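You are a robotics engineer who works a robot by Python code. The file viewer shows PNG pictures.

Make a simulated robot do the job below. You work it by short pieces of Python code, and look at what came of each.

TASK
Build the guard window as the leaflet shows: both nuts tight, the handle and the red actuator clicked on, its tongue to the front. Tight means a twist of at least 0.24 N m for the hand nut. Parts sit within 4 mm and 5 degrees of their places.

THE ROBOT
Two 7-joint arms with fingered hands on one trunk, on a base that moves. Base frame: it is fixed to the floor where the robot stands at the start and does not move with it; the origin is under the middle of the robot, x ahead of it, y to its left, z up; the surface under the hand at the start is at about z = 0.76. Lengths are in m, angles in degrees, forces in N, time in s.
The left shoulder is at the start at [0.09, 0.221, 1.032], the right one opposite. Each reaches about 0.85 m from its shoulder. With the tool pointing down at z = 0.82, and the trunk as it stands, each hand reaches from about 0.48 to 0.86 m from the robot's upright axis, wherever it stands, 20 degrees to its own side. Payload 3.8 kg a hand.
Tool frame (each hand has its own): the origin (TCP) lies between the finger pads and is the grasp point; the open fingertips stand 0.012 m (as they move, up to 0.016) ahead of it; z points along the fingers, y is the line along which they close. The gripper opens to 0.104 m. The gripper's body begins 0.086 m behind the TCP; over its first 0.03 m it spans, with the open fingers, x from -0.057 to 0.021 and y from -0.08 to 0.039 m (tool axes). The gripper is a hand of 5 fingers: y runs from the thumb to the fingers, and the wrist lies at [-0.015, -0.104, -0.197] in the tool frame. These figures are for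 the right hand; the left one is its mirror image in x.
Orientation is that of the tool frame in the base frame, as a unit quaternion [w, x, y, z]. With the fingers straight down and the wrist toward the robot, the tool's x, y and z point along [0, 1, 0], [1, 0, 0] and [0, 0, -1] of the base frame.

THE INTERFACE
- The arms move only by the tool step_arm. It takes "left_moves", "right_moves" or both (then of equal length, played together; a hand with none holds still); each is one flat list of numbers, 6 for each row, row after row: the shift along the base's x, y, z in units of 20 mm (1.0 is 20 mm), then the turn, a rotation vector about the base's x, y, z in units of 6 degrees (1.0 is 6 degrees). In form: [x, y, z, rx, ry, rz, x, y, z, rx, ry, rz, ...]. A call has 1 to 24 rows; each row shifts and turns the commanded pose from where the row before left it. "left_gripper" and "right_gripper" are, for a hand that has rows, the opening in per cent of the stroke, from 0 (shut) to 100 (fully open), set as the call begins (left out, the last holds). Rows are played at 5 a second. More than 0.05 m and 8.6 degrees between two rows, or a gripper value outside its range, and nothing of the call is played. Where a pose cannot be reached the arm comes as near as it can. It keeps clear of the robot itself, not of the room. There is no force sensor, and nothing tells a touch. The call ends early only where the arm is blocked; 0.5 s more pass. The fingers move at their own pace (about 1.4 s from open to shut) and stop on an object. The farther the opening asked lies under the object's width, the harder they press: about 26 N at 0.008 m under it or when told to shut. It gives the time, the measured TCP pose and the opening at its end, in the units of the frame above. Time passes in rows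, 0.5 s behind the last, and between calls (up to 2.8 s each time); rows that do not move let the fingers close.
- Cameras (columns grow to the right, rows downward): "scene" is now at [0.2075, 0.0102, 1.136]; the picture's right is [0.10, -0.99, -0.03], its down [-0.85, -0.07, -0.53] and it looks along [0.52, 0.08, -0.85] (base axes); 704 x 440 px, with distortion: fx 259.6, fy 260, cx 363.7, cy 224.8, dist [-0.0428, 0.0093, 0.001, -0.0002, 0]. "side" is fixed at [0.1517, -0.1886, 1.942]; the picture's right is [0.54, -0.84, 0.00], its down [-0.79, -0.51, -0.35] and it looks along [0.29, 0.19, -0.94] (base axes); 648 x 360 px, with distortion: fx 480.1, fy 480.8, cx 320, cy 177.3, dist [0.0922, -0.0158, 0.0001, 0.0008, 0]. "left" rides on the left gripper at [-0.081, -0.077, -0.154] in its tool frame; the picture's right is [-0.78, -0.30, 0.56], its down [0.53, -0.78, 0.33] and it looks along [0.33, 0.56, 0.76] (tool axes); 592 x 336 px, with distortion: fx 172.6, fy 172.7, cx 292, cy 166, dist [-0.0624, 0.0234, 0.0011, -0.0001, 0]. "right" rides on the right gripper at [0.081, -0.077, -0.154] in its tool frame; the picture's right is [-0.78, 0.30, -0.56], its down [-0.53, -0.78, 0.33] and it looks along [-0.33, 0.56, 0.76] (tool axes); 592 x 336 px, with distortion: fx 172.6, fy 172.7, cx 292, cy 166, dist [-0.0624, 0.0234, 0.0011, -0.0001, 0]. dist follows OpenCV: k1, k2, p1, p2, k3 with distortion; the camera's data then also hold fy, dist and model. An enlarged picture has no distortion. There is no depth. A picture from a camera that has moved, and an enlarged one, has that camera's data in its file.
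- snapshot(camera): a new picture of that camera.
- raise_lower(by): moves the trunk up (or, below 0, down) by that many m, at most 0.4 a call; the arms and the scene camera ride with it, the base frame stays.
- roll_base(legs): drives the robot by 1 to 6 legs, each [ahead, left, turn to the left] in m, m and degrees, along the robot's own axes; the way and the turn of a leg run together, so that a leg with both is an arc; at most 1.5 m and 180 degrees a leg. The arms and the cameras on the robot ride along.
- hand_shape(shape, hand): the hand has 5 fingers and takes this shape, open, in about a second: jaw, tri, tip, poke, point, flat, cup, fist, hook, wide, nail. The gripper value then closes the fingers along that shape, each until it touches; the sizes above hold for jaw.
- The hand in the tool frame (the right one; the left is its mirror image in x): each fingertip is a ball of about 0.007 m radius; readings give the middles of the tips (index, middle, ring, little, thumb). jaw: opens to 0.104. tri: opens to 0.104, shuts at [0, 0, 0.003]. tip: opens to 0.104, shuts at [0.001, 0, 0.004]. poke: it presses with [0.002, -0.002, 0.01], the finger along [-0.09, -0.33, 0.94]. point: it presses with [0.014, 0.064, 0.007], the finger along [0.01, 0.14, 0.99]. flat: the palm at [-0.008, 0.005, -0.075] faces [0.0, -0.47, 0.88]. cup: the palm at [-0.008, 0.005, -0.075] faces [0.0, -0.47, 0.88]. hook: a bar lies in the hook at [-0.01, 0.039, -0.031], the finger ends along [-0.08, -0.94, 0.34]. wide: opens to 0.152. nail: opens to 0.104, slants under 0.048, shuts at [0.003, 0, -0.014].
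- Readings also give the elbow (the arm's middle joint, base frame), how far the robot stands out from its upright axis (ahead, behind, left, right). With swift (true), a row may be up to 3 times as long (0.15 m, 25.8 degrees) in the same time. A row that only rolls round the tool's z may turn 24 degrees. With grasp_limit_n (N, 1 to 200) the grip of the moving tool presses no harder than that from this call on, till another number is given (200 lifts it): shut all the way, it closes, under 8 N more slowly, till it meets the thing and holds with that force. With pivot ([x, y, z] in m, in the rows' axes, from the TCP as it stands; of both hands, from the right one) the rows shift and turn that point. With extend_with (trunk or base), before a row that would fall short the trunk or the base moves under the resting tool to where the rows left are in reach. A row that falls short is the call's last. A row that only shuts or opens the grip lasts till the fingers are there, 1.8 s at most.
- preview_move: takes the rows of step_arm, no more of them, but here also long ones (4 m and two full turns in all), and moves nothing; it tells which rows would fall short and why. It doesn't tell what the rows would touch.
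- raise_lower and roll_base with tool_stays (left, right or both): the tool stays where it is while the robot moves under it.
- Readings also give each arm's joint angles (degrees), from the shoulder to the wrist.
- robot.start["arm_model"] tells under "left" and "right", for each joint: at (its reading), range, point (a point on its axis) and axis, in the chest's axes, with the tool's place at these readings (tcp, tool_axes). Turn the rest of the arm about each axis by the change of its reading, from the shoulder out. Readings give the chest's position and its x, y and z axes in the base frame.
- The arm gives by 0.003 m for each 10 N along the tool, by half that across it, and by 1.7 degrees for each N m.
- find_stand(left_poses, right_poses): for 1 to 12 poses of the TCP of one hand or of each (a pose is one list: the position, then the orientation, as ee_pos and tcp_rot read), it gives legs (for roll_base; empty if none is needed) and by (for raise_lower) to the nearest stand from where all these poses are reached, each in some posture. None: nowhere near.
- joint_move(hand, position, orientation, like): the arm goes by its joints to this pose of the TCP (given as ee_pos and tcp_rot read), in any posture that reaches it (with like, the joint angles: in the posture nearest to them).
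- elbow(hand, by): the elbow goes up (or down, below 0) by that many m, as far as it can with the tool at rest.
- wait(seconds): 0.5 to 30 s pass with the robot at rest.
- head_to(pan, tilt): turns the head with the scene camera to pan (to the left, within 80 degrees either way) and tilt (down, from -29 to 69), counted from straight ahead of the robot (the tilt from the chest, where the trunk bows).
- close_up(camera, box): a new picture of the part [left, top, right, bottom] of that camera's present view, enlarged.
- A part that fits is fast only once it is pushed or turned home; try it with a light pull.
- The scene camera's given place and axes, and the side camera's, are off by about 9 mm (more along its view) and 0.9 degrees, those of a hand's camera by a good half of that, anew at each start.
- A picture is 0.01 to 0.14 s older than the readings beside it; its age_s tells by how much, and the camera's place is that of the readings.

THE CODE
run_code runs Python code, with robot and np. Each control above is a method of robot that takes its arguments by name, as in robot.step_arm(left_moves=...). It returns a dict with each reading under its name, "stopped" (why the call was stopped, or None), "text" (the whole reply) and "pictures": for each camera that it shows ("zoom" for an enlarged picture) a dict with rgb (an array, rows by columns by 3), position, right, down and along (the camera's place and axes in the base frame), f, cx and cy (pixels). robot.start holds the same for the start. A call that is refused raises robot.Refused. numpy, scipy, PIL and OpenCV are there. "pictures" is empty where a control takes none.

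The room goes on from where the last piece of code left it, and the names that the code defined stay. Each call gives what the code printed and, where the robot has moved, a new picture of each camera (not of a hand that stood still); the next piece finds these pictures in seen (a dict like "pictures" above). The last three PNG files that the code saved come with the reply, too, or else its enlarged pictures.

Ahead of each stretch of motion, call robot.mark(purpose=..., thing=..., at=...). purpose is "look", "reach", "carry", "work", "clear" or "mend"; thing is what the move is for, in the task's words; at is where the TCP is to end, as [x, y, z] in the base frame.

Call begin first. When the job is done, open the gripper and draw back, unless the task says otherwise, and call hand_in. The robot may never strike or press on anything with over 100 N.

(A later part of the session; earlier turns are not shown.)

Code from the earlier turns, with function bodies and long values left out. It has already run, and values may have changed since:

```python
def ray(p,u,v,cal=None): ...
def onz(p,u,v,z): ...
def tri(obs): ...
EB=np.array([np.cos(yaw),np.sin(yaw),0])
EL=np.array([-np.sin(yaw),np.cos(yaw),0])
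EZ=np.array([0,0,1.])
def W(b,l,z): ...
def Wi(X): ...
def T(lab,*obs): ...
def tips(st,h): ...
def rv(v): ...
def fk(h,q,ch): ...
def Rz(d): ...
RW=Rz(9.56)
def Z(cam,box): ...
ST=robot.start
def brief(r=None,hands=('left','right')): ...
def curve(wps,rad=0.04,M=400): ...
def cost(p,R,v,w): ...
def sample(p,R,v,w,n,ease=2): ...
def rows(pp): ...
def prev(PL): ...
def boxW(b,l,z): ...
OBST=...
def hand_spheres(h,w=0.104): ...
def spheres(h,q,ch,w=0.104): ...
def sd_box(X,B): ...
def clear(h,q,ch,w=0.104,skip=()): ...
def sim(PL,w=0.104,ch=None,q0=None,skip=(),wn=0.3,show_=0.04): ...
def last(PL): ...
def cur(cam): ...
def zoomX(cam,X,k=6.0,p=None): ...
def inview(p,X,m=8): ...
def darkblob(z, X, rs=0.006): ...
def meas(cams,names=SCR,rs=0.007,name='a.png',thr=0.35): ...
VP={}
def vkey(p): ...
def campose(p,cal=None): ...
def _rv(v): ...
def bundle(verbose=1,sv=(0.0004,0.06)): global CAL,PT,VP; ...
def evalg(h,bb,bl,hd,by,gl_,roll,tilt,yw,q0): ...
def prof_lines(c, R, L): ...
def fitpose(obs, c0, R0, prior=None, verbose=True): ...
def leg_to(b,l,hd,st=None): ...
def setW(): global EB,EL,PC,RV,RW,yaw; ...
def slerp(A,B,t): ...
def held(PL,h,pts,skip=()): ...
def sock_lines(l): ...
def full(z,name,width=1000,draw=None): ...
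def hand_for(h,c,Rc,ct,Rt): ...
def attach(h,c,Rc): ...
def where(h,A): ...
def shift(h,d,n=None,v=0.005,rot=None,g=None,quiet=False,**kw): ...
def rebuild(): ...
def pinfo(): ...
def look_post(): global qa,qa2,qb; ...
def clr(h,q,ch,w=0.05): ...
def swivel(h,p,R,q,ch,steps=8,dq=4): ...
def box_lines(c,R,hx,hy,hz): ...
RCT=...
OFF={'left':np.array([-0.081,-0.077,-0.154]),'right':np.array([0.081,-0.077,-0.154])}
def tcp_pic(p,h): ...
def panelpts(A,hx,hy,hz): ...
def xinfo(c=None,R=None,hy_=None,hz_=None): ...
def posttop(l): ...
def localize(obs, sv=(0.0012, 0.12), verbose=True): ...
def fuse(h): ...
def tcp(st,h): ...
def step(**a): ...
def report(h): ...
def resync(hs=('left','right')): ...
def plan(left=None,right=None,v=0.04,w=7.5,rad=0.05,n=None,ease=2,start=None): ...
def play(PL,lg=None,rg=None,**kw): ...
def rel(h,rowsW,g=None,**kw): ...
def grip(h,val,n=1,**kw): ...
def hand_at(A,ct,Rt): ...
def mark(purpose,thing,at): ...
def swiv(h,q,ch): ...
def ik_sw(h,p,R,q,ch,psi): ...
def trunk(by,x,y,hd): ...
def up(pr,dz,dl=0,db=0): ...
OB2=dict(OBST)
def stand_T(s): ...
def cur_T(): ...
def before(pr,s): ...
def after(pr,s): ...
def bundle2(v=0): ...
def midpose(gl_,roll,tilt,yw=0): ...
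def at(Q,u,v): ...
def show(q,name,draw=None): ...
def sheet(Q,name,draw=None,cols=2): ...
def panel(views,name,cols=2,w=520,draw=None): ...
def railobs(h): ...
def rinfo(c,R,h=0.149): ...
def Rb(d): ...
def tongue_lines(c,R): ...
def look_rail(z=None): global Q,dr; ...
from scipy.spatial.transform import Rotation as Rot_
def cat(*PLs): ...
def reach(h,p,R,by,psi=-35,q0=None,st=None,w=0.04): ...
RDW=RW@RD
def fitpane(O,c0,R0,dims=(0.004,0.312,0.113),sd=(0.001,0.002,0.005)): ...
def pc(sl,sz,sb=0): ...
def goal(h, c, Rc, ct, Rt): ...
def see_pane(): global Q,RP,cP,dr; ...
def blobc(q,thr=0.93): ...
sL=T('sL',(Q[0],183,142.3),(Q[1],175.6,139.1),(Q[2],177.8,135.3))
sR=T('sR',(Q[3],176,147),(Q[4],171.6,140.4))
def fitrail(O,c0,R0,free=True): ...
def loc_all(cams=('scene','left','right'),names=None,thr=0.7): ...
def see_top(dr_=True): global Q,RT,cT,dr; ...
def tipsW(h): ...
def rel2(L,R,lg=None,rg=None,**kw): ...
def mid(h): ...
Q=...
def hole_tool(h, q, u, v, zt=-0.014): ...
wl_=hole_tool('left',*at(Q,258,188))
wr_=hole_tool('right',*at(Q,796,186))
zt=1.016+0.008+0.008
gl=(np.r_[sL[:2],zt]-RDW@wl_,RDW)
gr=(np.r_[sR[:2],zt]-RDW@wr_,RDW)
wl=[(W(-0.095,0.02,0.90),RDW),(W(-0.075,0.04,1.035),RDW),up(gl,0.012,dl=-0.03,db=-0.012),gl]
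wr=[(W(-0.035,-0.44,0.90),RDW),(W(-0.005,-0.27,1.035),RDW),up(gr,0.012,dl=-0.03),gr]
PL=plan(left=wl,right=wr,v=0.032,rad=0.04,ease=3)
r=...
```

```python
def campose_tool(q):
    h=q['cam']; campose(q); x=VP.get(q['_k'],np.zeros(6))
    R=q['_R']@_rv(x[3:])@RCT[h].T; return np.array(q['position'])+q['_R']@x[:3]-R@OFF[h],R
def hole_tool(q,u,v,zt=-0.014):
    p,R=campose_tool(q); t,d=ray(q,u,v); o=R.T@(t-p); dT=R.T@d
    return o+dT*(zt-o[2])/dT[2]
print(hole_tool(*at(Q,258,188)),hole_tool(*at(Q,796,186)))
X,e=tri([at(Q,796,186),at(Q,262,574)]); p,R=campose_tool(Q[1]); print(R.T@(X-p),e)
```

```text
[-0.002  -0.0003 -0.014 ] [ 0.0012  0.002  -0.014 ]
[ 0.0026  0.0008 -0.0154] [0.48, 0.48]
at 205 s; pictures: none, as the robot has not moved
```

```python
wl_=hole_tool(*at(Q,258,188),zt=-0.0145); wr_=hole_tool(*at(Q,796,186),zt=-0.015); print(wl_,wr_)
gl=(np.r_[sL[:2],zt]-RDW@wl_,RDW); gr=(np.r_[sR[:2],zt]-RDW@wr_,RDW)
wl=[(W(-0.095,0.02,0.90),RDW),(W(-0.075,0.04,1.038),RDW),up(gl,0.014,dl=-0.03,db=-0.012),gl]
wr=[(W(-0.035,-0.44,0.90),RDW),(W(-0.005,-0.27,1.035),RDW),up(gr,0.014,dl=-0.03),gr]
PL=plan(left=wl,right=wr,v=0.030,rad=0.04,ease=3)
play(PL)
for h in ('left','right'): print(h,tipsW(h)[[0,4]].round(1),ST[h+'_fingertips'][0],ST[h+'_fingertips'][4])
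loc_all()
Q=panel([('left',sL+[0,0,0.004],0.06),('right',sR+[0,0,0.004],0.06),('scene',sL+[0,0,0.004],0.06),('scene',sR+[0,0,0.004],0.06),('side',sL+[0,0,0.004],0.06),('side',sR+[0,0,0.004],0.06)],'a.png',w=500)
```

```text
[-0.0023 -0.0006 -0.0145] [ 0.0019  0.0014 -0.015 ]
left t 210.4 TCP W [   1.6  168.4 1018.7] meas-cmd mm [1.1 1.  1.2] deg [ 0.05  0.17 -0.03] w 0.0183 q [-3, 24, -17, 131, 7, -86, 28] elbW [-0.364  0.335  1.087] chest z 1.3571
right t 210.4 TCP W [  -2.5 -164.3 1017.2] meas-cmd mm [-0.4  2.1  0.2] deg [0.14 0.   0.11] w 0.0185 q [8, 45, -32, 132, 16, -82, 49] elbW [-0.324 -0.417  1.146] chest z 1.3571
left [[  17.7  165.7 1032.7]
 [ -16.6  165.  1034.3]] [-0.0027, 0.0161, -0.0141] [-0.0034, -0.0182, -0.0156]
right [[  13.4 -161.4 1031. ]
 [ -20.3 -161.9 1031.7]] [0.0029, 0.0159, -0.0138] [0.0025, -0.0178, -0.0145]
0 scene pFL 1.23 [0.2 0.2] | 1 scene pFR 1.22 [ 0.4 -0.1] | 2 scene rFL 0.92 [0.3 0.1] | 3 scene rFR 0.89 [0.4 0.1] | 4 scene rBL 0.82 [0.3 0.2] | 5 scene rBR 0.86 [ 0.3 -0.1] | 6 left pFL 1.25 [-0.4  0.1] | 7 left rFL 0.98 [-0.9 -0. ] | 8 left rFR 1.02 [-1.6  0.3] | 9 left rBL 0.8 [-0.9  0.4] | 10 left rBR 0.87 [-1.6  0.5] | 11 right pFR 1.17 [-2.1 -1.5] | 12 right rFL 1.07 [-2.2 -3.4] | 13 right rFR 1.03 [-1.8 -2.5] | 14 right rBL 0.84 [-1.8 -3.4] | 15 right rBR 0.86 [-1.8 -2.7] | 
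scene shift W mm [ 0.  -0.1 -0.1] rot W [ 0.02 -0.01 -0.  ] res [ 0.2 -0.1  0.1  0.2 -0.1 -0.1 -0.1 -0.1 -0.1 -0.2 -0.1  0.2]
left shift W mm [-0.2 -0.   0. ] rot W [-0.01  0.   -0.06] res [-0.  -0.2 -0.2  0.4  0.2 -0.1 -0.3 -0.   0.2 -0.1]
right shift W mm [ 0.1 -0.6 -0.6] rot W [-0.08  0.03 -0.03] res [-0.1 -0.2 -0.4  0.1  0.2 -0.2 -0.2  0.2  0.6  0.2]
at 210 s; pictures: scene, right, left, side, a.png
```

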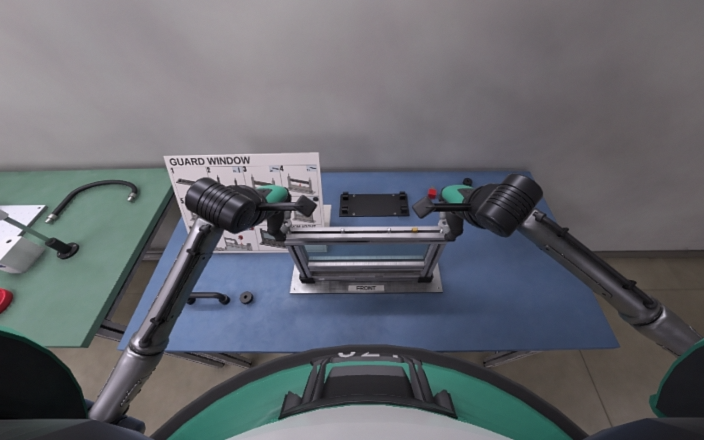

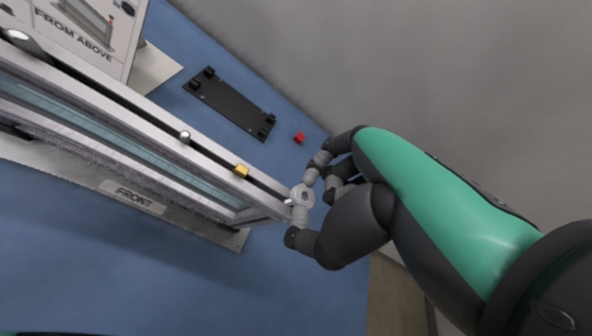

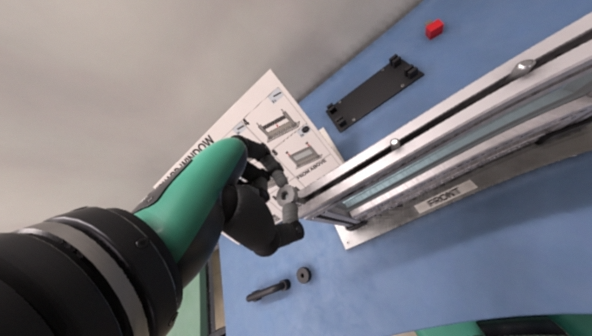

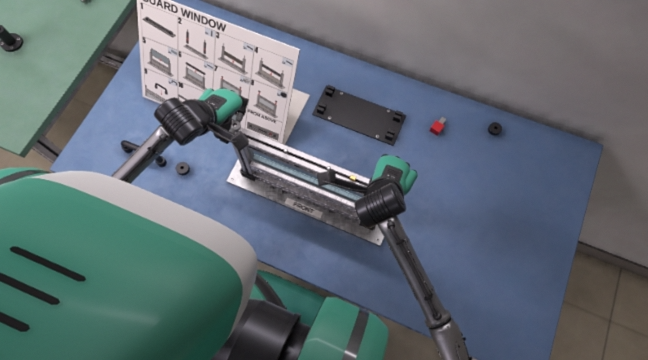

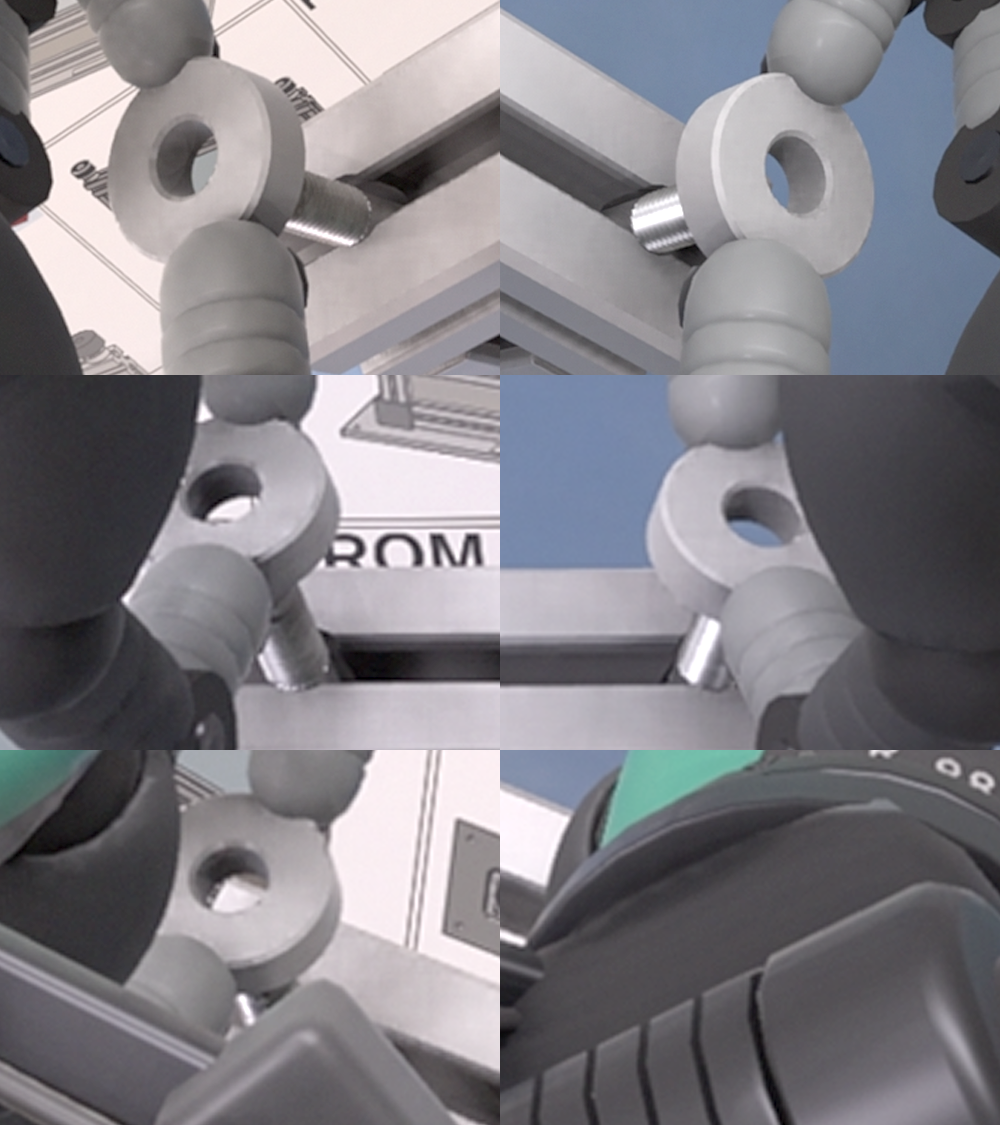

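```python
wL=T('wL',at(Q,185,158),at(Q,225,493),at(Q,227,879)); wR=T('wR',at(Q,798,172),at(Q,763,515))
def circ(c,r,n=EZ,k=40):
    a=np.cross(n,EL); a/=np.linalg.norm(a); b=np.cross(n,a); t=np.linspace(0,2*np.pi,k)
    return np.array(c)+r*(np.outer(np.cos(t),a)+np.outer(np.sin(t),b))
def wlines(c,n=EZ): return [circ(c,0.0045,n),circ(c,0.012,n),circ(c-0.008*n,0.0045,n),circ(c-0.008*n,0.012,n)]
def slines(s): return [circ(np.r_[s[:2],1.001],0.004)]
dr=wlines(wL)+wlines(wR)+slines(sL)+slines(sR)
sheet(Q,'a.png',dr,2)
for h in ('left','right'): report(h)
```

```text
wL [0.447  0.2178 1.0329] W [   1.0978  165.5359 1032.8505] [0.37, 0.45, 0.82]
wR [ 0.4984 -0.1066  1.0324] W [  -2.1715 -162.9678 1032.4304] [0.05, 0.05]
left t 210.4 TCP W [   2.1  167.6 1018.4] meas-cmd mm [1.5 0.1 0.9] deg [ 0.01  0.13 -0.06] w 0.0183 q [-3, 24, -17, 131, 7, -86, 28] elbW [-0.364  0.335  1.087] chest z 1.3571
right t 210.4 TCP W [  -2.7 -166.  1016.1] meas-cmd mm [-0.7  0.5 -0.9] deg [ 0.1  -0.02  0.1 ] w 0.0185 q [8, 45, -32, 132, 16, -82, 49] elbW [-0.324 -0.417  1.146] chest z 1.3571
at 210 s; pictures: a.png
```

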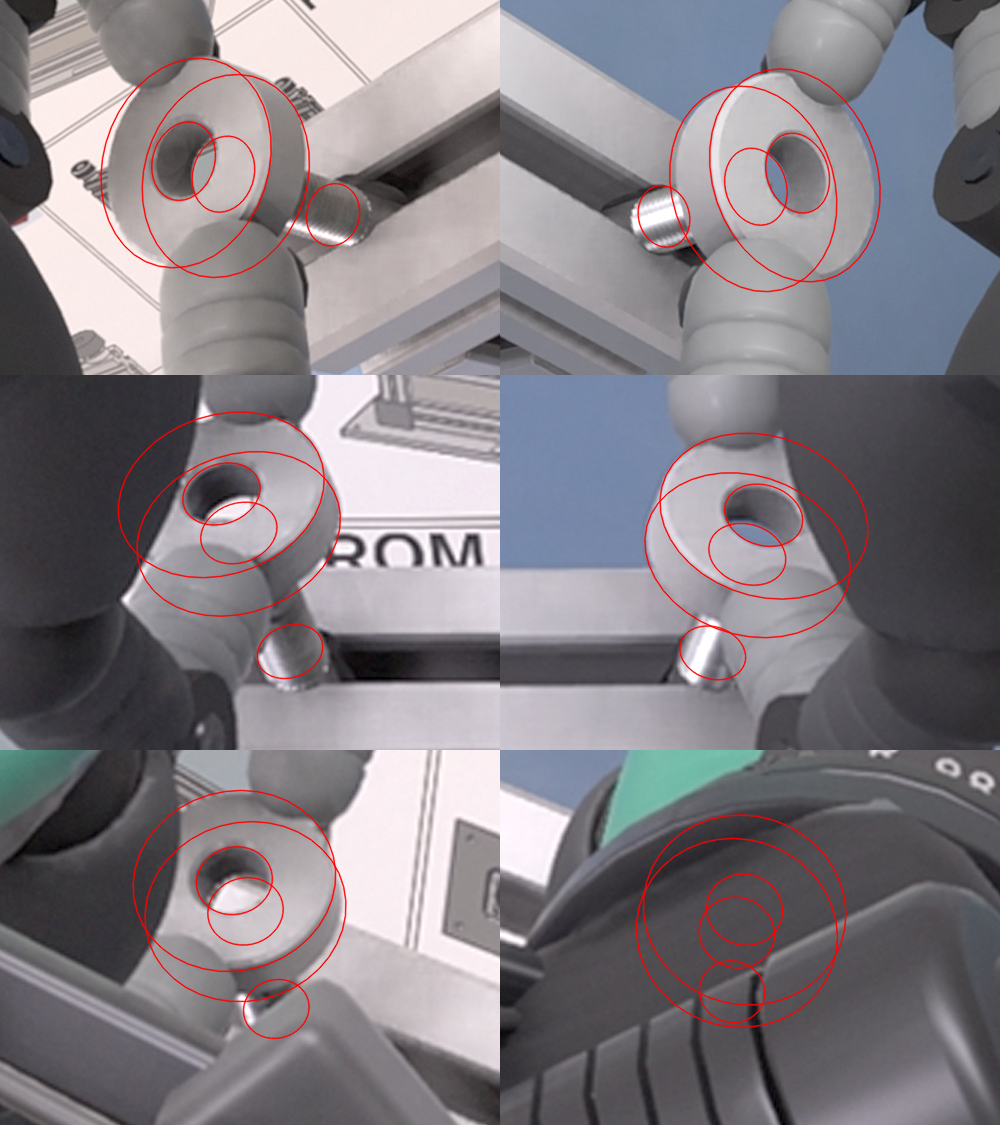

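```python
cl=wL-[0,0,0.004]+0.00045*EB; cr=wR-[0,0,0.004]
Rl=rv(np.radians(-5)*EL)
g1l=goal('left',cl,Rl,np.r_[sL[:2],1.0235],np.eye(3)); g1r=goal('right',cr,np.eye(3),np.r_[sR[:2],1.0235],np.eye(3))
PL=plan(left=[g1l],right=[g1r],n=3,ease=0)
PL=cat(PL,plan(left=[up(g1l,-0.008)],right=[up(g1r,-0.008)],n=4,ease=0,start={'left':g1l,'right':g1r}))
play(PL)
for h in ('left','right'): print(h,tipsW(h)[[0,4]].round(1),ST[h+'_fingertips'][0],ST[h+'_fingertips'][4])
loc_all()
def six(dz=0.0,w=0.06,draw=None):
    global Q
    a=sL+[0,0,dz]; b=sR+[0,0,dz]
    Q=panel([('left',a,w),('right',b,w),('scene',a,w),('scene',b,w),('side',a,w),('side',b,w)],'a.png',w=500,draw=draw)
six(0.0)
```

```text
left t 212.3 TCP W [  -0.3  167.7 1004.9] meas-cmd mm [1.7 0.6 0.6] deg [ 0.    0.03 -0.02] w 0.0183 q [-1, 23, -17, 128, 9, -89, 27] elbW [-0.357  0.328  1.084] chest z 1.3571
right t 212.3 TCP W [  -0.6 -167.9 1004.5] meas-cmd mm [-0.1  0.2  0.5] deg [0.15 0.01 0.11] w 0.0185 q [7, 45, -32, 130, 15, -80, 49] elbW [-0.325 -0.416  1.145] chest z 1.3571
left [[  17.   165.  1017.5]
 [ -17.1  164.3 1022. ]] [-0.0027, 0.0161, -0.0141] [-0.0034, -0.0182, -0.0156]
right [[  15.2 -165.  1018.3]
 [ -18.4 -165.5 1019. ]] [0.0029, 0.0159, -0.0138] [0.0025, -0.0178, -0.0145]
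0 scene pFL 1.27 [0.2 0.1] | 1 scene pFR 1.22 [ 0.4 -0. ] | 2 scene rFL 0.92 [0.4 0.2] | 3 scene rFR 0.93 [0.3 0.1] | 4 scene rBL 0.81 [0.3 0.3] | 5 scene rBR 0.86 [ 0.3 -0.1] | 6 left pFL 1.24 [ 1.3 -2.2] | 7 left rFL 0.99 [ 0.7 -1.8] | 8 left rFR 1.05 [ 0.5 -2.5] | 9 left rBL 0.87 [ 0.6 -1.8] | 10 left rBR 0.91 [ 0.3 -2.5] | 11 right pFR 1.18 [ 1.1 -2.5] | 12 right rFL 1.11 [ 1.2 -0.8] | 13 right rFR 0.98 [ 0.5 -0.9] | 14 right rBL 0.87 [ 0.8 -0.9] | 15 right rBR 0.79 [ 0.1 -0.9] | 
scene shift W mm [-0.1 -0.  -0.1] rot W [ 0.01 -0.01  0.  ] res [ 0.2  0.1  0.   0.1 -0.1 -0.2 -0.1 -0.1  0.  -0.3 -0.1  0.3]
left shift W mm [-0.3  0.4  0.1] rot W [ 0.06  0.04 -0.02] res [-0.   0.1 -0.1 -0.3  0.1 -0.  -0.2 -0.   0.2  0.3]
right shift W mm [-0.7  0.2  0.3] rot W [-0.02  0.02 -0.02] res [-0.1  0.  -0.4  0.   0.2 -0.3 -0.1  0.3  0.6  0. ]
at 212 s; pictures: scene, right, left, side, a.png
```

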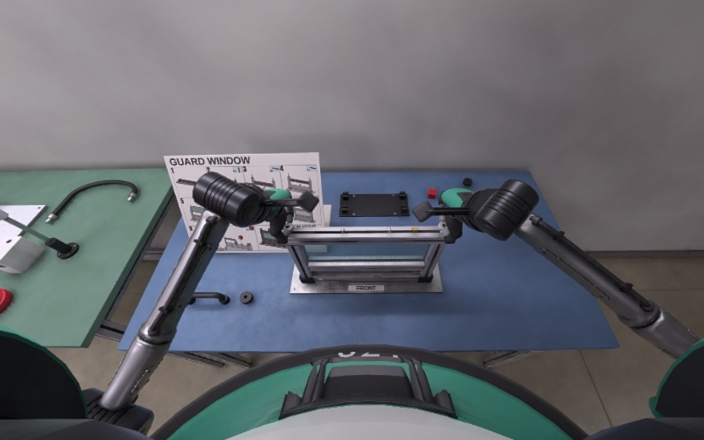

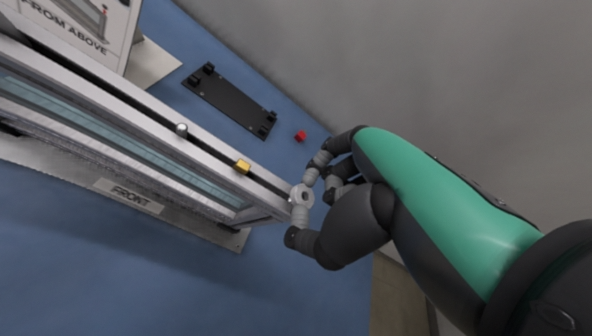

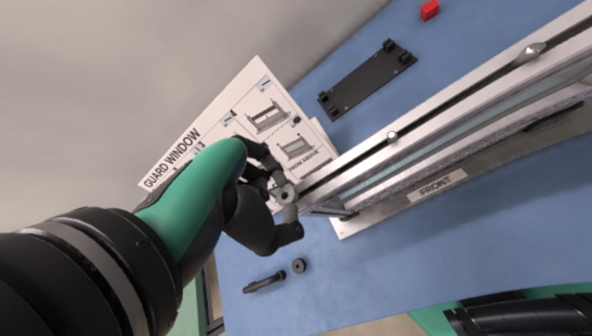

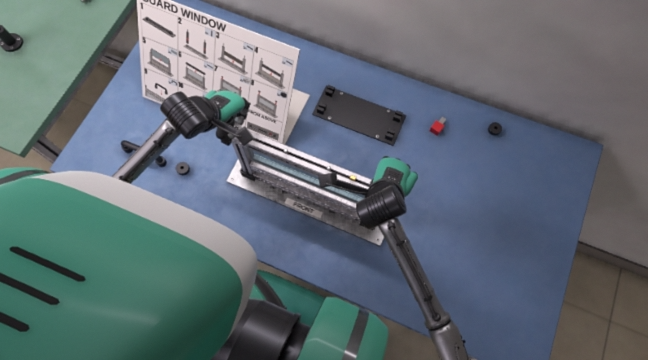

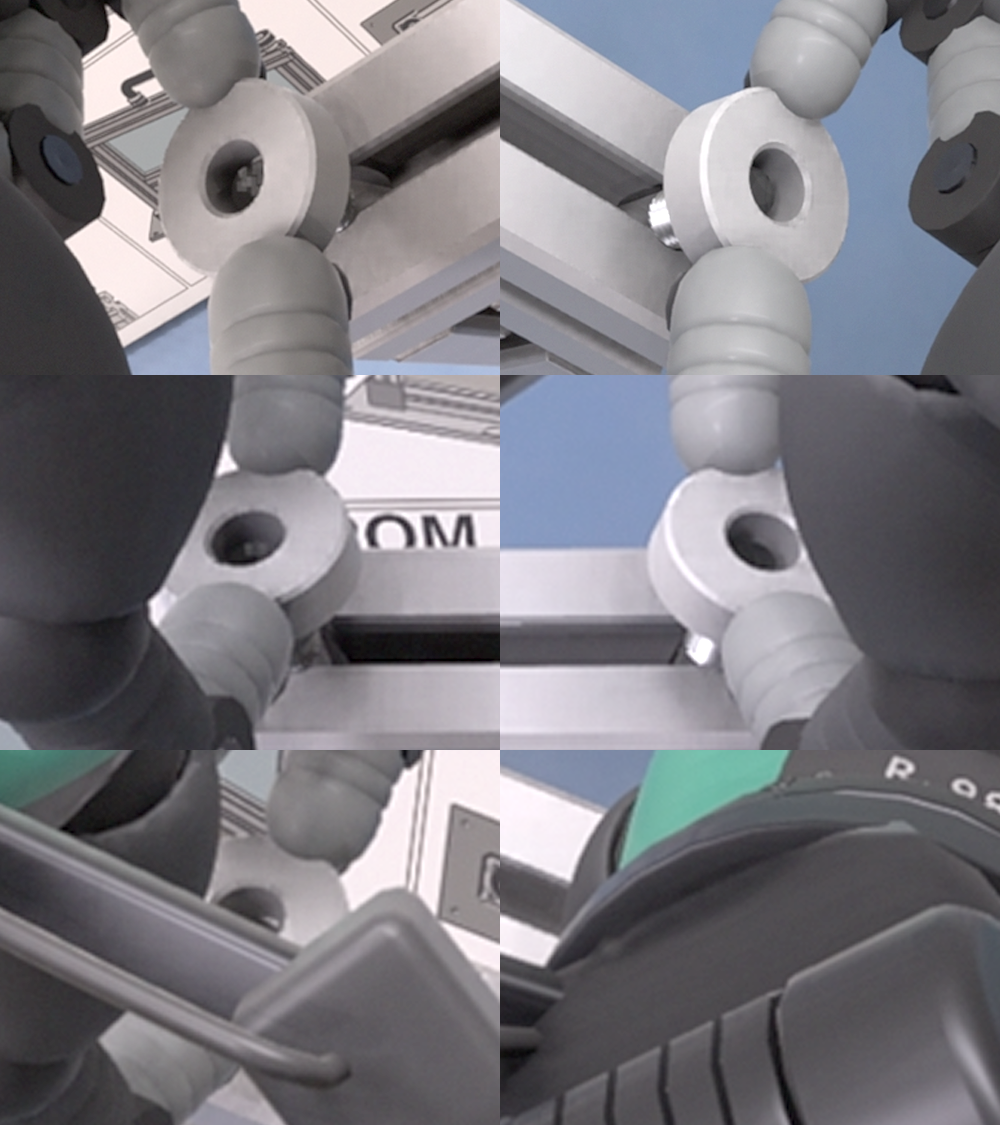

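```python
rel2([[0,0,-3],[0,0,-4],[0,0,-3],[0,0,-1.5]],[[0,0,-3],[0,0,-4],[0,0,-3],[0,0,-1.0]])
mark('clear','washers',W(0,-0.165,1.05))
rel2([[0,0,0]],[[0,0,0]],lg=36,rg=36,grasp_limit_n=200)
for h in ('left','right'): print(h,tipsW(h)[[0,4]].round(1))
six(-0.008,draw=wlines(np.r_[sL[:2],1.0066])+wlines(np.r_[sR[:2],1.0066]))
import linecache,re
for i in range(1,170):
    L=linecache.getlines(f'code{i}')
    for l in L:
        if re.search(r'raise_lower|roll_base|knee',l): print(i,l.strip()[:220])
print([k for k in ST.keys()])
```

```text
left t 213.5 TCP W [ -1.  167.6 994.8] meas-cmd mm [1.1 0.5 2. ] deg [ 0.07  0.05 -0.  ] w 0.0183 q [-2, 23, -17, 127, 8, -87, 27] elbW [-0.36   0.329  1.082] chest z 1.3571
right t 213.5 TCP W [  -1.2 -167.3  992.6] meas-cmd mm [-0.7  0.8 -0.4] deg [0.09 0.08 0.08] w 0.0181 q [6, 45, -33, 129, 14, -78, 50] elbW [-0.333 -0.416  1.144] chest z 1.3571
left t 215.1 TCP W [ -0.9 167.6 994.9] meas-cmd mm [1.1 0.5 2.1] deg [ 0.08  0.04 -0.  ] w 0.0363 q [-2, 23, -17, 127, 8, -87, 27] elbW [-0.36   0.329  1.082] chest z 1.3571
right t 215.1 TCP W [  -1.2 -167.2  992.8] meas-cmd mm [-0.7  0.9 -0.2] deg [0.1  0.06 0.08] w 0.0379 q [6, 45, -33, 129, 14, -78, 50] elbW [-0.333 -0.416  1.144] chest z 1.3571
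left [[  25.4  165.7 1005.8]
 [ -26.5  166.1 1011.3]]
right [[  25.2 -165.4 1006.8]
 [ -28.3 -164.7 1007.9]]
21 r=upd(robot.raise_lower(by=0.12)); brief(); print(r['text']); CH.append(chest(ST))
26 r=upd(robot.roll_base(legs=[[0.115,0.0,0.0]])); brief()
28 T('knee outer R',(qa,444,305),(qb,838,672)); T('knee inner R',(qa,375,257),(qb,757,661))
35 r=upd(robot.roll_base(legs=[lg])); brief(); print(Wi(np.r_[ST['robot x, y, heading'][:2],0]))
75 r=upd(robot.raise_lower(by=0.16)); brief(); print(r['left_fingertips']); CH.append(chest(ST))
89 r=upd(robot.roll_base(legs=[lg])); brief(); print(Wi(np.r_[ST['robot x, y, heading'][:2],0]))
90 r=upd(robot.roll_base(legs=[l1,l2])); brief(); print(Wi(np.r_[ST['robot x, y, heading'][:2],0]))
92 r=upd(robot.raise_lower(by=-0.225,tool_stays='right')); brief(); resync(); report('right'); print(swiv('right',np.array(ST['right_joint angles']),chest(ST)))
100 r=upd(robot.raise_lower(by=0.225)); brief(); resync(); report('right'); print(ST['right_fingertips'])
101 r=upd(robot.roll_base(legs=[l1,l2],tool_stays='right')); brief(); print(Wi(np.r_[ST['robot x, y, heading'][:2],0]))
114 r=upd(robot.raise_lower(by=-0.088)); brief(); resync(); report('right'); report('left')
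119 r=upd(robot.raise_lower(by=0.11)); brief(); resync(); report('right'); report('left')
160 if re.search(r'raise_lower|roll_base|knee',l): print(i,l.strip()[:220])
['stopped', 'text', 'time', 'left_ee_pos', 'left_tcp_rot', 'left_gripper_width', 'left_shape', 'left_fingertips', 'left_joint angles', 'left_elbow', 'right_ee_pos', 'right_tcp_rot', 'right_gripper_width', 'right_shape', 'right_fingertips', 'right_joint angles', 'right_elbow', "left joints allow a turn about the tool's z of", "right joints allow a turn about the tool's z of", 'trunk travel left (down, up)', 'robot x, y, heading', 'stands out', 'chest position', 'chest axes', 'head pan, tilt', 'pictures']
at 215 s; pictures: scene, right, left, side, a.png
```

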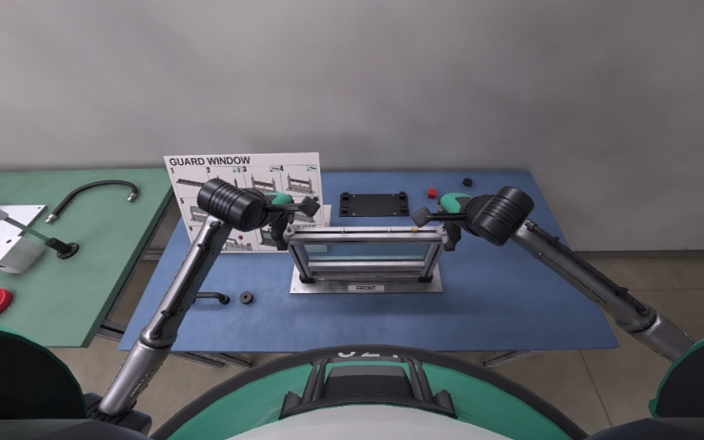

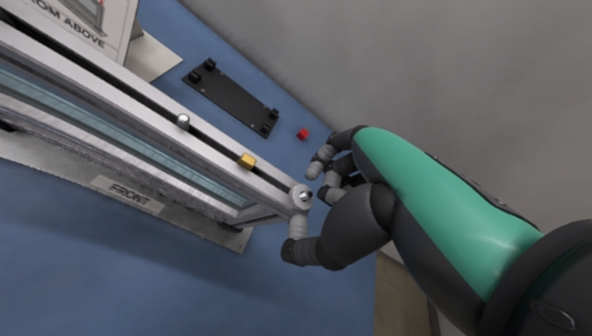

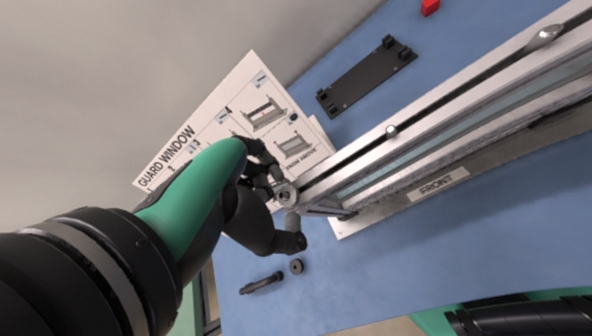

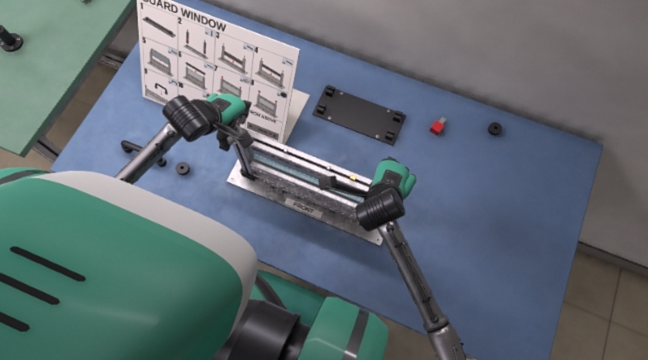

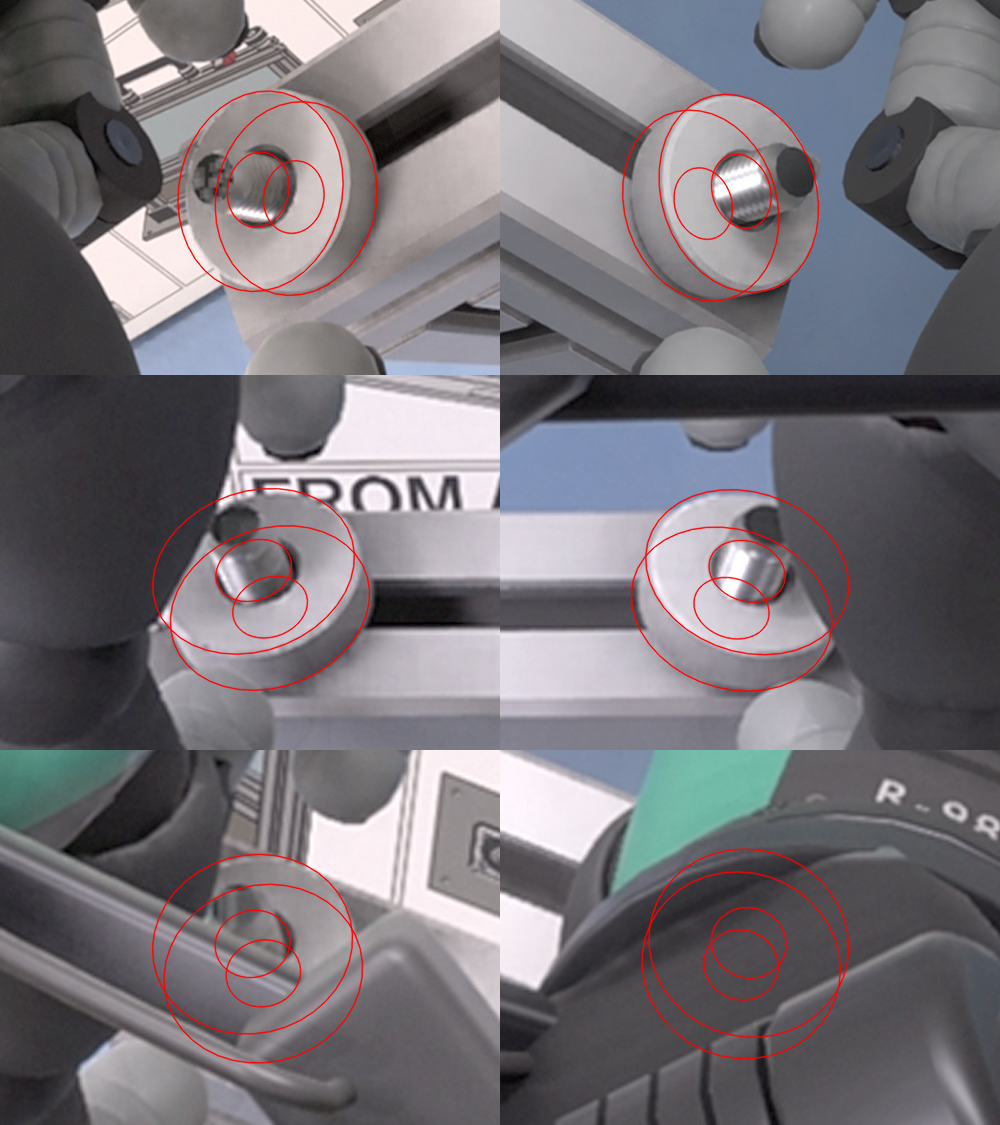

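```python
for k in ['stands out','trunk travel left (down, up)',"left joints allow a turn about the tool's z of","right joints allow a turn about the tool's z of",'robot x, y, heading']: print(k,ST[k])
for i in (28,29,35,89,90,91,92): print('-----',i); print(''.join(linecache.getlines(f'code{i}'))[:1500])
def quat(R):
    q=Rot_.from_matrix(R).as_quat(); return [float(q[3]),float(q[0]),float(q[1]),float(q[2])]
pn=np.r_[PT['nR'][:2],0.776]
print(robot.find_stand(right_poses=[list(map(float,pn))+quat(RDW)])['text'])
print(robot.find_stand(right_poses=[list(map(float,pn))+quat(Rz(-15)@RDW)])['text'])
```

```text
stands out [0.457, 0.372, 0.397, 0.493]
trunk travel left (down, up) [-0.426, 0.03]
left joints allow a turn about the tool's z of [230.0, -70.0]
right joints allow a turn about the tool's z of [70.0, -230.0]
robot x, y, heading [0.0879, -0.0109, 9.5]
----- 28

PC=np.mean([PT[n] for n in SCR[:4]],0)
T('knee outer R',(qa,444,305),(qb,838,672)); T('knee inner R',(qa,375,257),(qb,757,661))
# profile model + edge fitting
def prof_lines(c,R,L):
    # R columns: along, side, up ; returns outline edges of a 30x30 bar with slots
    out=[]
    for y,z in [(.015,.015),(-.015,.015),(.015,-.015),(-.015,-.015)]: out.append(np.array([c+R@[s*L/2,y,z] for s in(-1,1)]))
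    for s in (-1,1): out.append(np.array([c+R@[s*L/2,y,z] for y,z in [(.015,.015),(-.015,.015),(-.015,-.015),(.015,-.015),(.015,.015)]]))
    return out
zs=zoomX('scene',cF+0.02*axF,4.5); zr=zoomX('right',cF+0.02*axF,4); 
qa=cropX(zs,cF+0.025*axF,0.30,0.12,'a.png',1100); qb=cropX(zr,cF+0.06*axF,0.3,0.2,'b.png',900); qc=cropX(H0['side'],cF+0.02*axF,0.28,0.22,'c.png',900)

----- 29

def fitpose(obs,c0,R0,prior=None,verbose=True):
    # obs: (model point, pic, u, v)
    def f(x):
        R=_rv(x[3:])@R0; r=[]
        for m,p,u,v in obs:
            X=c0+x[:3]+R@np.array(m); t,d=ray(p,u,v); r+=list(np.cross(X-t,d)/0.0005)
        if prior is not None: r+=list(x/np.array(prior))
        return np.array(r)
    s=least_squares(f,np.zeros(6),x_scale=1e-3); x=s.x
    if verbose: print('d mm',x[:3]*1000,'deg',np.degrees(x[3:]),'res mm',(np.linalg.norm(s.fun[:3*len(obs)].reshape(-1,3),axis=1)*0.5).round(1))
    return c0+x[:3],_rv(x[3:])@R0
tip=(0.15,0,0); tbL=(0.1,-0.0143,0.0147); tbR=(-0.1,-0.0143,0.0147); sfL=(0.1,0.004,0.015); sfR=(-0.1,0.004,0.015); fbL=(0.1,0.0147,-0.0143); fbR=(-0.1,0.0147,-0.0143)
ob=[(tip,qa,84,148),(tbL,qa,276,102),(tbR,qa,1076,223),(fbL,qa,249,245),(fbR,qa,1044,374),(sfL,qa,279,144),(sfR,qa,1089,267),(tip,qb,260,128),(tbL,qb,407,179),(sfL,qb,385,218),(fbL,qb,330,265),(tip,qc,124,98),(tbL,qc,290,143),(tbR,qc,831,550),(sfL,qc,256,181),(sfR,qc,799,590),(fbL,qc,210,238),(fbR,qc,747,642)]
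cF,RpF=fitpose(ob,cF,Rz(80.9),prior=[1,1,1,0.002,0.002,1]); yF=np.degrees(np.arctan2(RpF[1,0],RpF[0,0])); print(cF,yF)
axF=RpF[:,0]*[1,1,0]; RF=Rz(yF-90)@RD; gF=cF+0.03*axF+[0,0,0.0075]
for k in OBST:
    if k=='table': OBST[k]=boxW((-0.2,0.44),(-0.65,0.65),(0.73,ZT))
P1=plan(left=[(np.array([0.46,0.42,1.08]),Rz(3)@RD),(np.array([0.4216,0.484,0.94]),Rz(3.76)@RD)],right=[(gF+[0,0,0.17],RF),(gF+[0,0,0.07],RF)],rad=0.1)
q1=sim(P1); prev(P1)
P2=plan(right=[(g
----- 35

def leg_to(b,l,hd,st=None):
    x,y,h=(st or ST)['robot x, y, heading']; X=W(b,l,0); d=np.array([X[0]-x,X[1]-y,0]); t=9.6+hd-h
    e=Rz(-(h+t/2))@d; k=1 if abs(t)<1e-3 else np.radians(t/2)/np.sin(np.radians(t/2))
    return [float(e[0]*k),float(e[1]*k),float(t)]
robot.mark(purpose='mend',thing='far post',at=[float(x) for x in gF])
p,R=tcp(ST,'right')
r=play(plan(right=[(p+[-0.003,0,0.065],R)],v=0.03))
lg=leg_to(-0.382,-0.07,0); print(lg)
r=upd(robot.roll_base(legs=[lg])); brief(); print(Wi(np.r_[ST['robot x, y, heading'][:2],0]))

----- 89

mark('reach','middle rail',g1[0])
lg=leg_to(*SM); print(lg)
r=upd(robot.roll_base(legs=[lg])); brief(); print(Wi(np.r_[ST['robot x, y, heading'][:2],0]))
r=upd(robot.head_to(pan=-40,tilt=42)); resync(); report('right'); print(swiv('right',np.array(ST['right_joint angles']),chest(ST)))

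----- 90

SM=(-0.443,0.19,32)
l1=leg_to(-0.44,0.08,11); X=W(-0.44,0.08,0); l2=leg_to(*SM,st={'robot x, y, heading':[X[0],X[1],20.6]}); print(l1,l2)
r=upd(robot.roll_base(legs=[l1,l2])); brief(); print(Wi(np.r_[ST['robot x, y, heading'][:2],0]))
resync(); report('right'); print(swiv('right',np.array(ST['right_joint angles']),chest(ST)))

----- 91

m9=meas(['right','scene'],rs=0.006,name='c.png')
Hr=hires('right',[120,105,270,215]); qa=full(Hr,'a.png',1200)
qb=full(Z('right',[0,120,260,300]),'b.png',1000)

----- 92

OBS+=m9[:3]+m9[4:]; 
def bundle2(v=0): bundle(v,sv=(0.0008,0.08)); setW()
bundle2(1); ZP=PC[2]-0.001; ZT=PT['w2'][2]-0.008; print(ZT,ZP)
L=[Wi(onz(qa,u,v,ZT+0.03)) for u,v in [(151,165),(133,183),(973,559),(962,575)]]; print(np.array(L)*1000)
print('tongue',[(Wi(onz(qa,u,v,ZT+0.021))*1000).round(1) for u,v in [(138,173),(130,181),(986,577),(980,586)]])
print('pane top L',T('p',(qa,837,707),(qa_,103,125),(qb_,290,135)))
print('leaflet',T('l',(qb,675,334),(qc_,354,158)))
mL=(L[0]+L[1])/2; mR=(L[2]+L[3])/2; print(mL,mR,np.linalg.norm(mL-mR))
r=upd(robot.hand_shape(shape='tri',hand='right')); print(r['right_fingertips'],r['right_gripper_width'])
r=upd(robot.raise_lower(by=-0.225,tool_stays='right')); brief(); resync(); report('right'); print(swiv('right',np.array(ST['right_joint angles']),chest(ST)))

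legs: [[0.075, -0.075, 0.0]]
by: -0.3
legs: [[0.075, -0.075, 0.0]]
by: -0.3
at 215 s; pictures: scene, side
```

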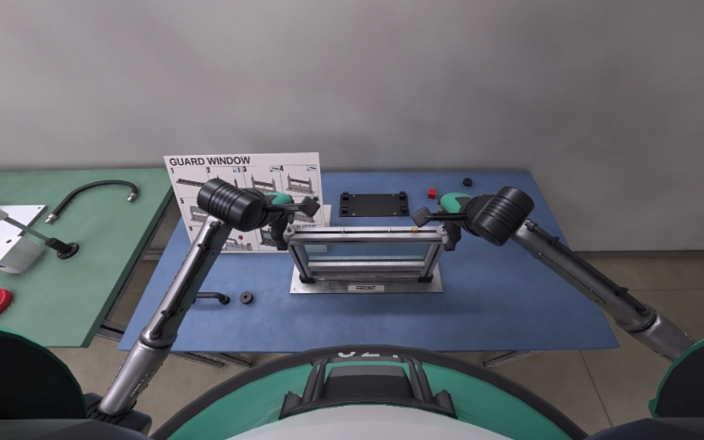

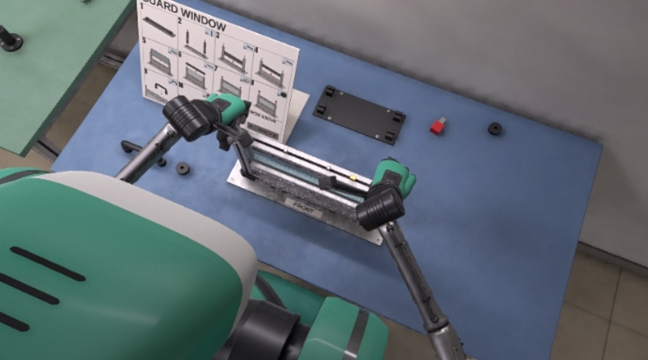

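```python
z1=full(Z('scene',[380,300,704,440]),'a.png',1200)
z2=full(Z('scene',[60,300,384,440]),'b.png',1200)
z3=full(Z('right',[0,180,400,336]),'c.png',1200)
```

```text
at 215 s; pictures: a.png, b.png, c.png
```

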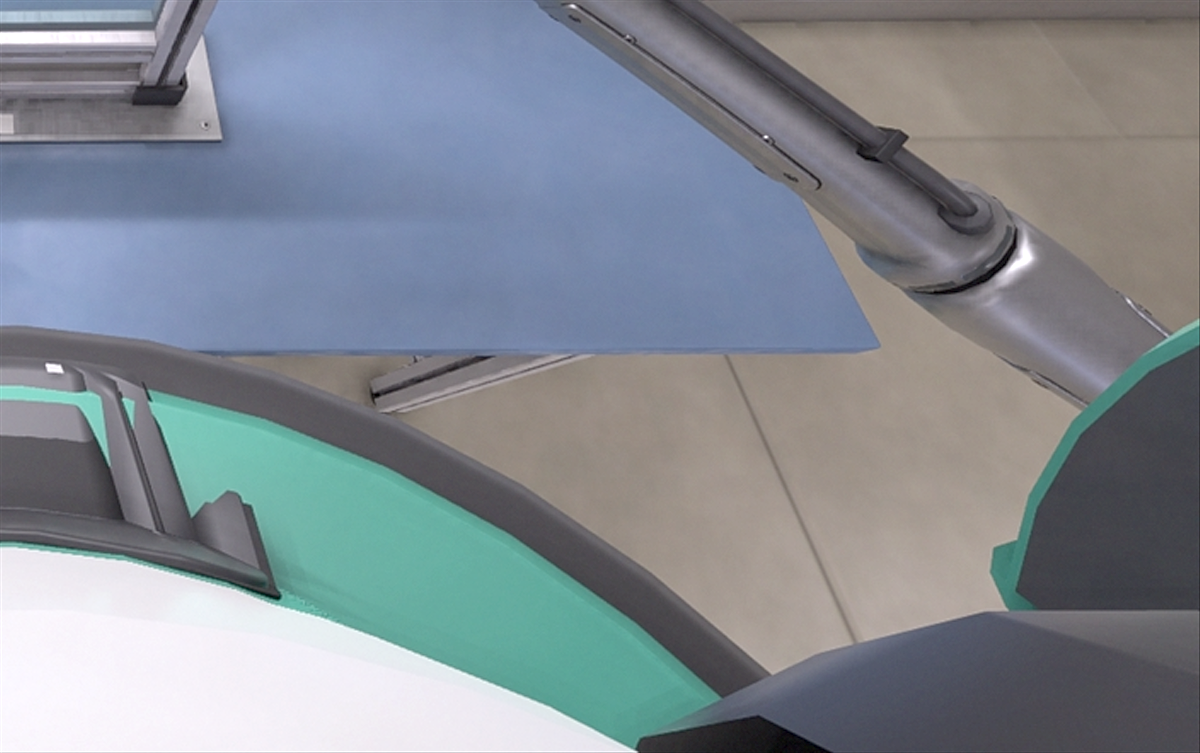

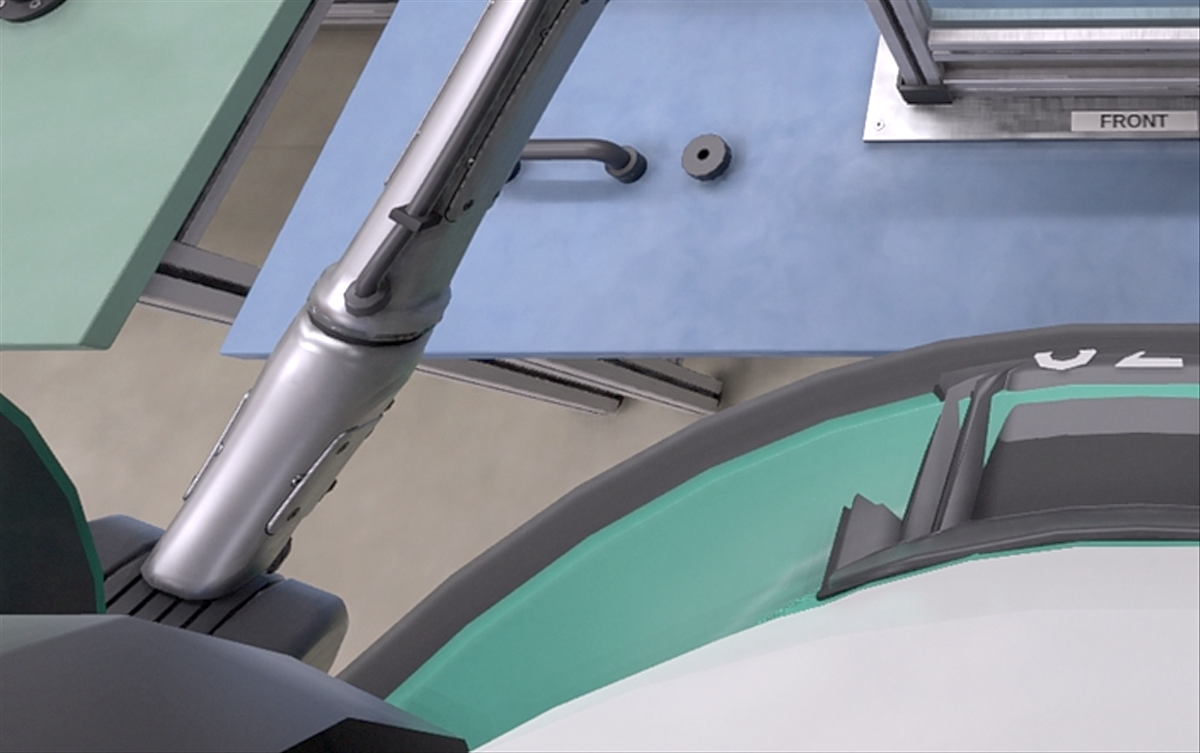

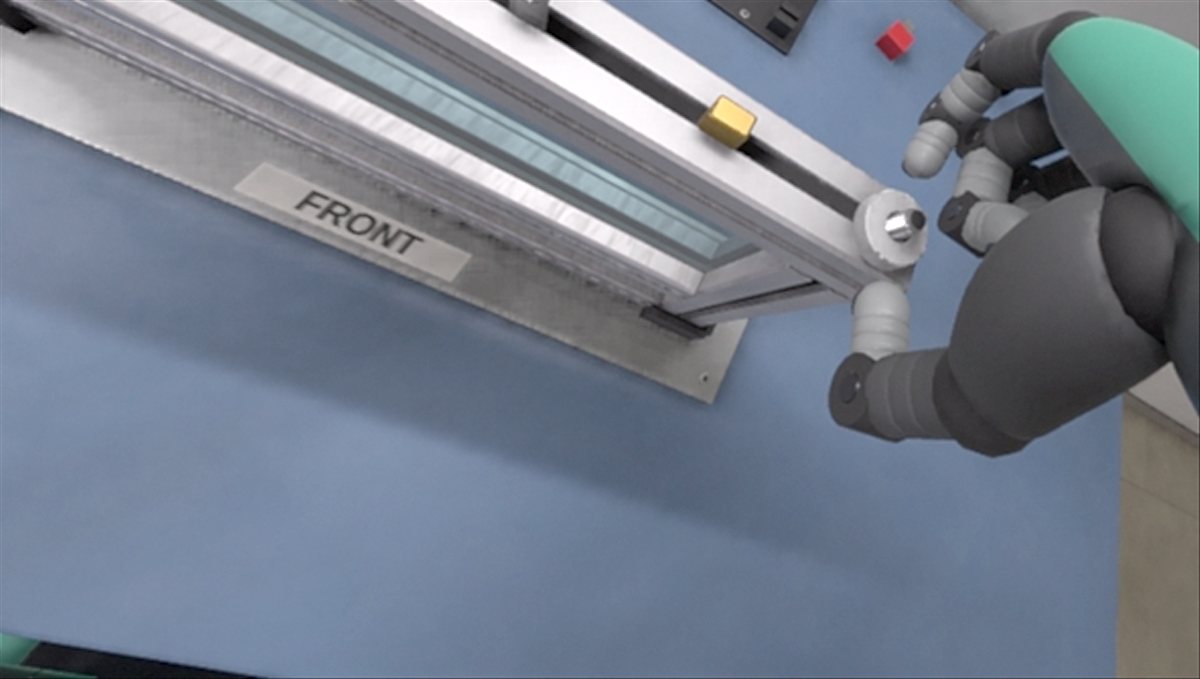

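```python
print(Wi(onz(z1,378,398,0.0)))
OBST['toprail']=boxW((-0.016,0.016),(-0.182,0.182),(0.9686,1.027)); OB2['toprail']=OBST['toprail']
def standW(b,l,hd): X=W(b,l,0); return [X[0],X[1],9.57+hd]
def tiltR(yaw,th): return Rz(yaw)@rv(np.radians(-th)*EL)@RDW   # fingers forward by th
print((RW.T@tiltR(0,15))[:,2])
pn=np.r_[PT['nR'][:2],0.776]
for l0,hd,b0 in ((0,0,-0.391),(-0.08,0,-0.388),(-0.16,0,-0.388),(-0.16,8,-0.395),(-0.2,15,-0.41),(-0.25,25,-0.43)):
    st=standW(b0,l0,hd)
    for by in (0.12,0.08):
        out=[]
        for th in (0,8,15,22):
            ch=trunk(by,*st); sh=fk('right',np.zeros(7),ch)[2][1]; d=pn-sh; yaw=np.degrees(np.arctan2(d@EL,d@EB))
            q,e,ea,ch=reach('right',pn,tiltR(yaw,th),by,-45,st=st,q0=[66,-5,-47,35,19,-50,33])
            c=clr('right',q,ch); m=min((v[0],k) for k,v in c.items() if k not in('table',))
            out.append(f"th{th}: e{e*1000:.0f} q4={q[3]:.0f} {m[1]}:{m[0]}")
        print(l0,hd,by,'yaw',round(yaw),'|'.join(out))
```

```text
[-0.1419 -0.6001  0.    ]
[ 0.2588  0.     -0.9659]
0 0 0.12 yaw -12 th0: e27 q4=24 toprail:0.08|th8: e15 q4=23 toprail:0.081|th15: e3 q4=11 toprail:0.06|th22: e0 q4=28 wall:0.073
0 0 0.08 yaw -13 th0: e12 q4=5 toprail:0.037|th8: e0 q4=33 wall:0.068|th15: e0 q4=44 wall:0.07|th22: e0 q4=51 wall:0.073
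-0.08 0 0.12 yaw -6 th0: e14 q4=12 wall:0.078|th8: e1 q4=11 wall:0.069|th15: e0 q4=33 wall:0.07|th22: e0 q4=41 wall:0.073
-0.08 0 0.08 yaw -6 th0: e0 q4=26 wall:0.064|th8: e0 q4=45 wall:0.068|th15: e0 q4=53 wall:0.07|th22: e0 q4=58 wall:0.073
-0.16 0 0.12 yaw 0 th0: e13 q4=23 wall:0.078|th8: e0 q4=20 wall:0.068|th15: e0 q4=37 wall:0.071|th22: e0 q4=43 wall:0.074
-0.16 0 0.08 yaw 0 th0: e0 q4=31 wall:0.064|th8: e0 q4=47 wall:0.068|th15: e0 q4=55 wall:0.071|th22: e0 q4=60 wall:0.074
-0.16 8 0.12 yaw 0 th0: e0 q4=25 wall:0.064|th8: e0 q4=43 wall:0.068|th15: e0 q4=51 wall:0.071|th22: e0 q4=55 wall:0.074
-0.16 8 0.08 yaw -1 th0: e0 q4=48 wall:0.064|th8: e0 q4=59 wall:0.068|th15: e0 q4=65 wall:0.071|th22: e0 q4=69 wall:0.074
-0.2 15 0.12 yaw 2 th0: e0 q4=36 wall:0.063|th8: e0 q4=49 wall:0.068|th15: e0 q4=56 wall:0.07|th22: e0 q4=60 wall:0.073
-0.2 15 0.08 yaw 2 th0: e0 q4=53 wall:0.063|th8: e0 q4=63 wall:0.068|th15: e0 q4=69 wall:0.07|th22: e0 q4=72 wall:0.073
-0.25 25 0.12 yaw 5 th0: e0 q4=44 wall:0.061|th8: e0 q4=55 wall:0.067|th15: e0 q4=61 wall:0.07|th22: e0 q4=64 wall:0.073
-0.25 25 0.08 yaw 4 th0: e0 q4=59 wall:0.061|th8: e0 q4=67 wall:0.067|th15: e0 q4=73 wall:0.07|th22: e0 q4=76 wall:0.073
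at 215 s; pictures: none, as the robot has not moved
```

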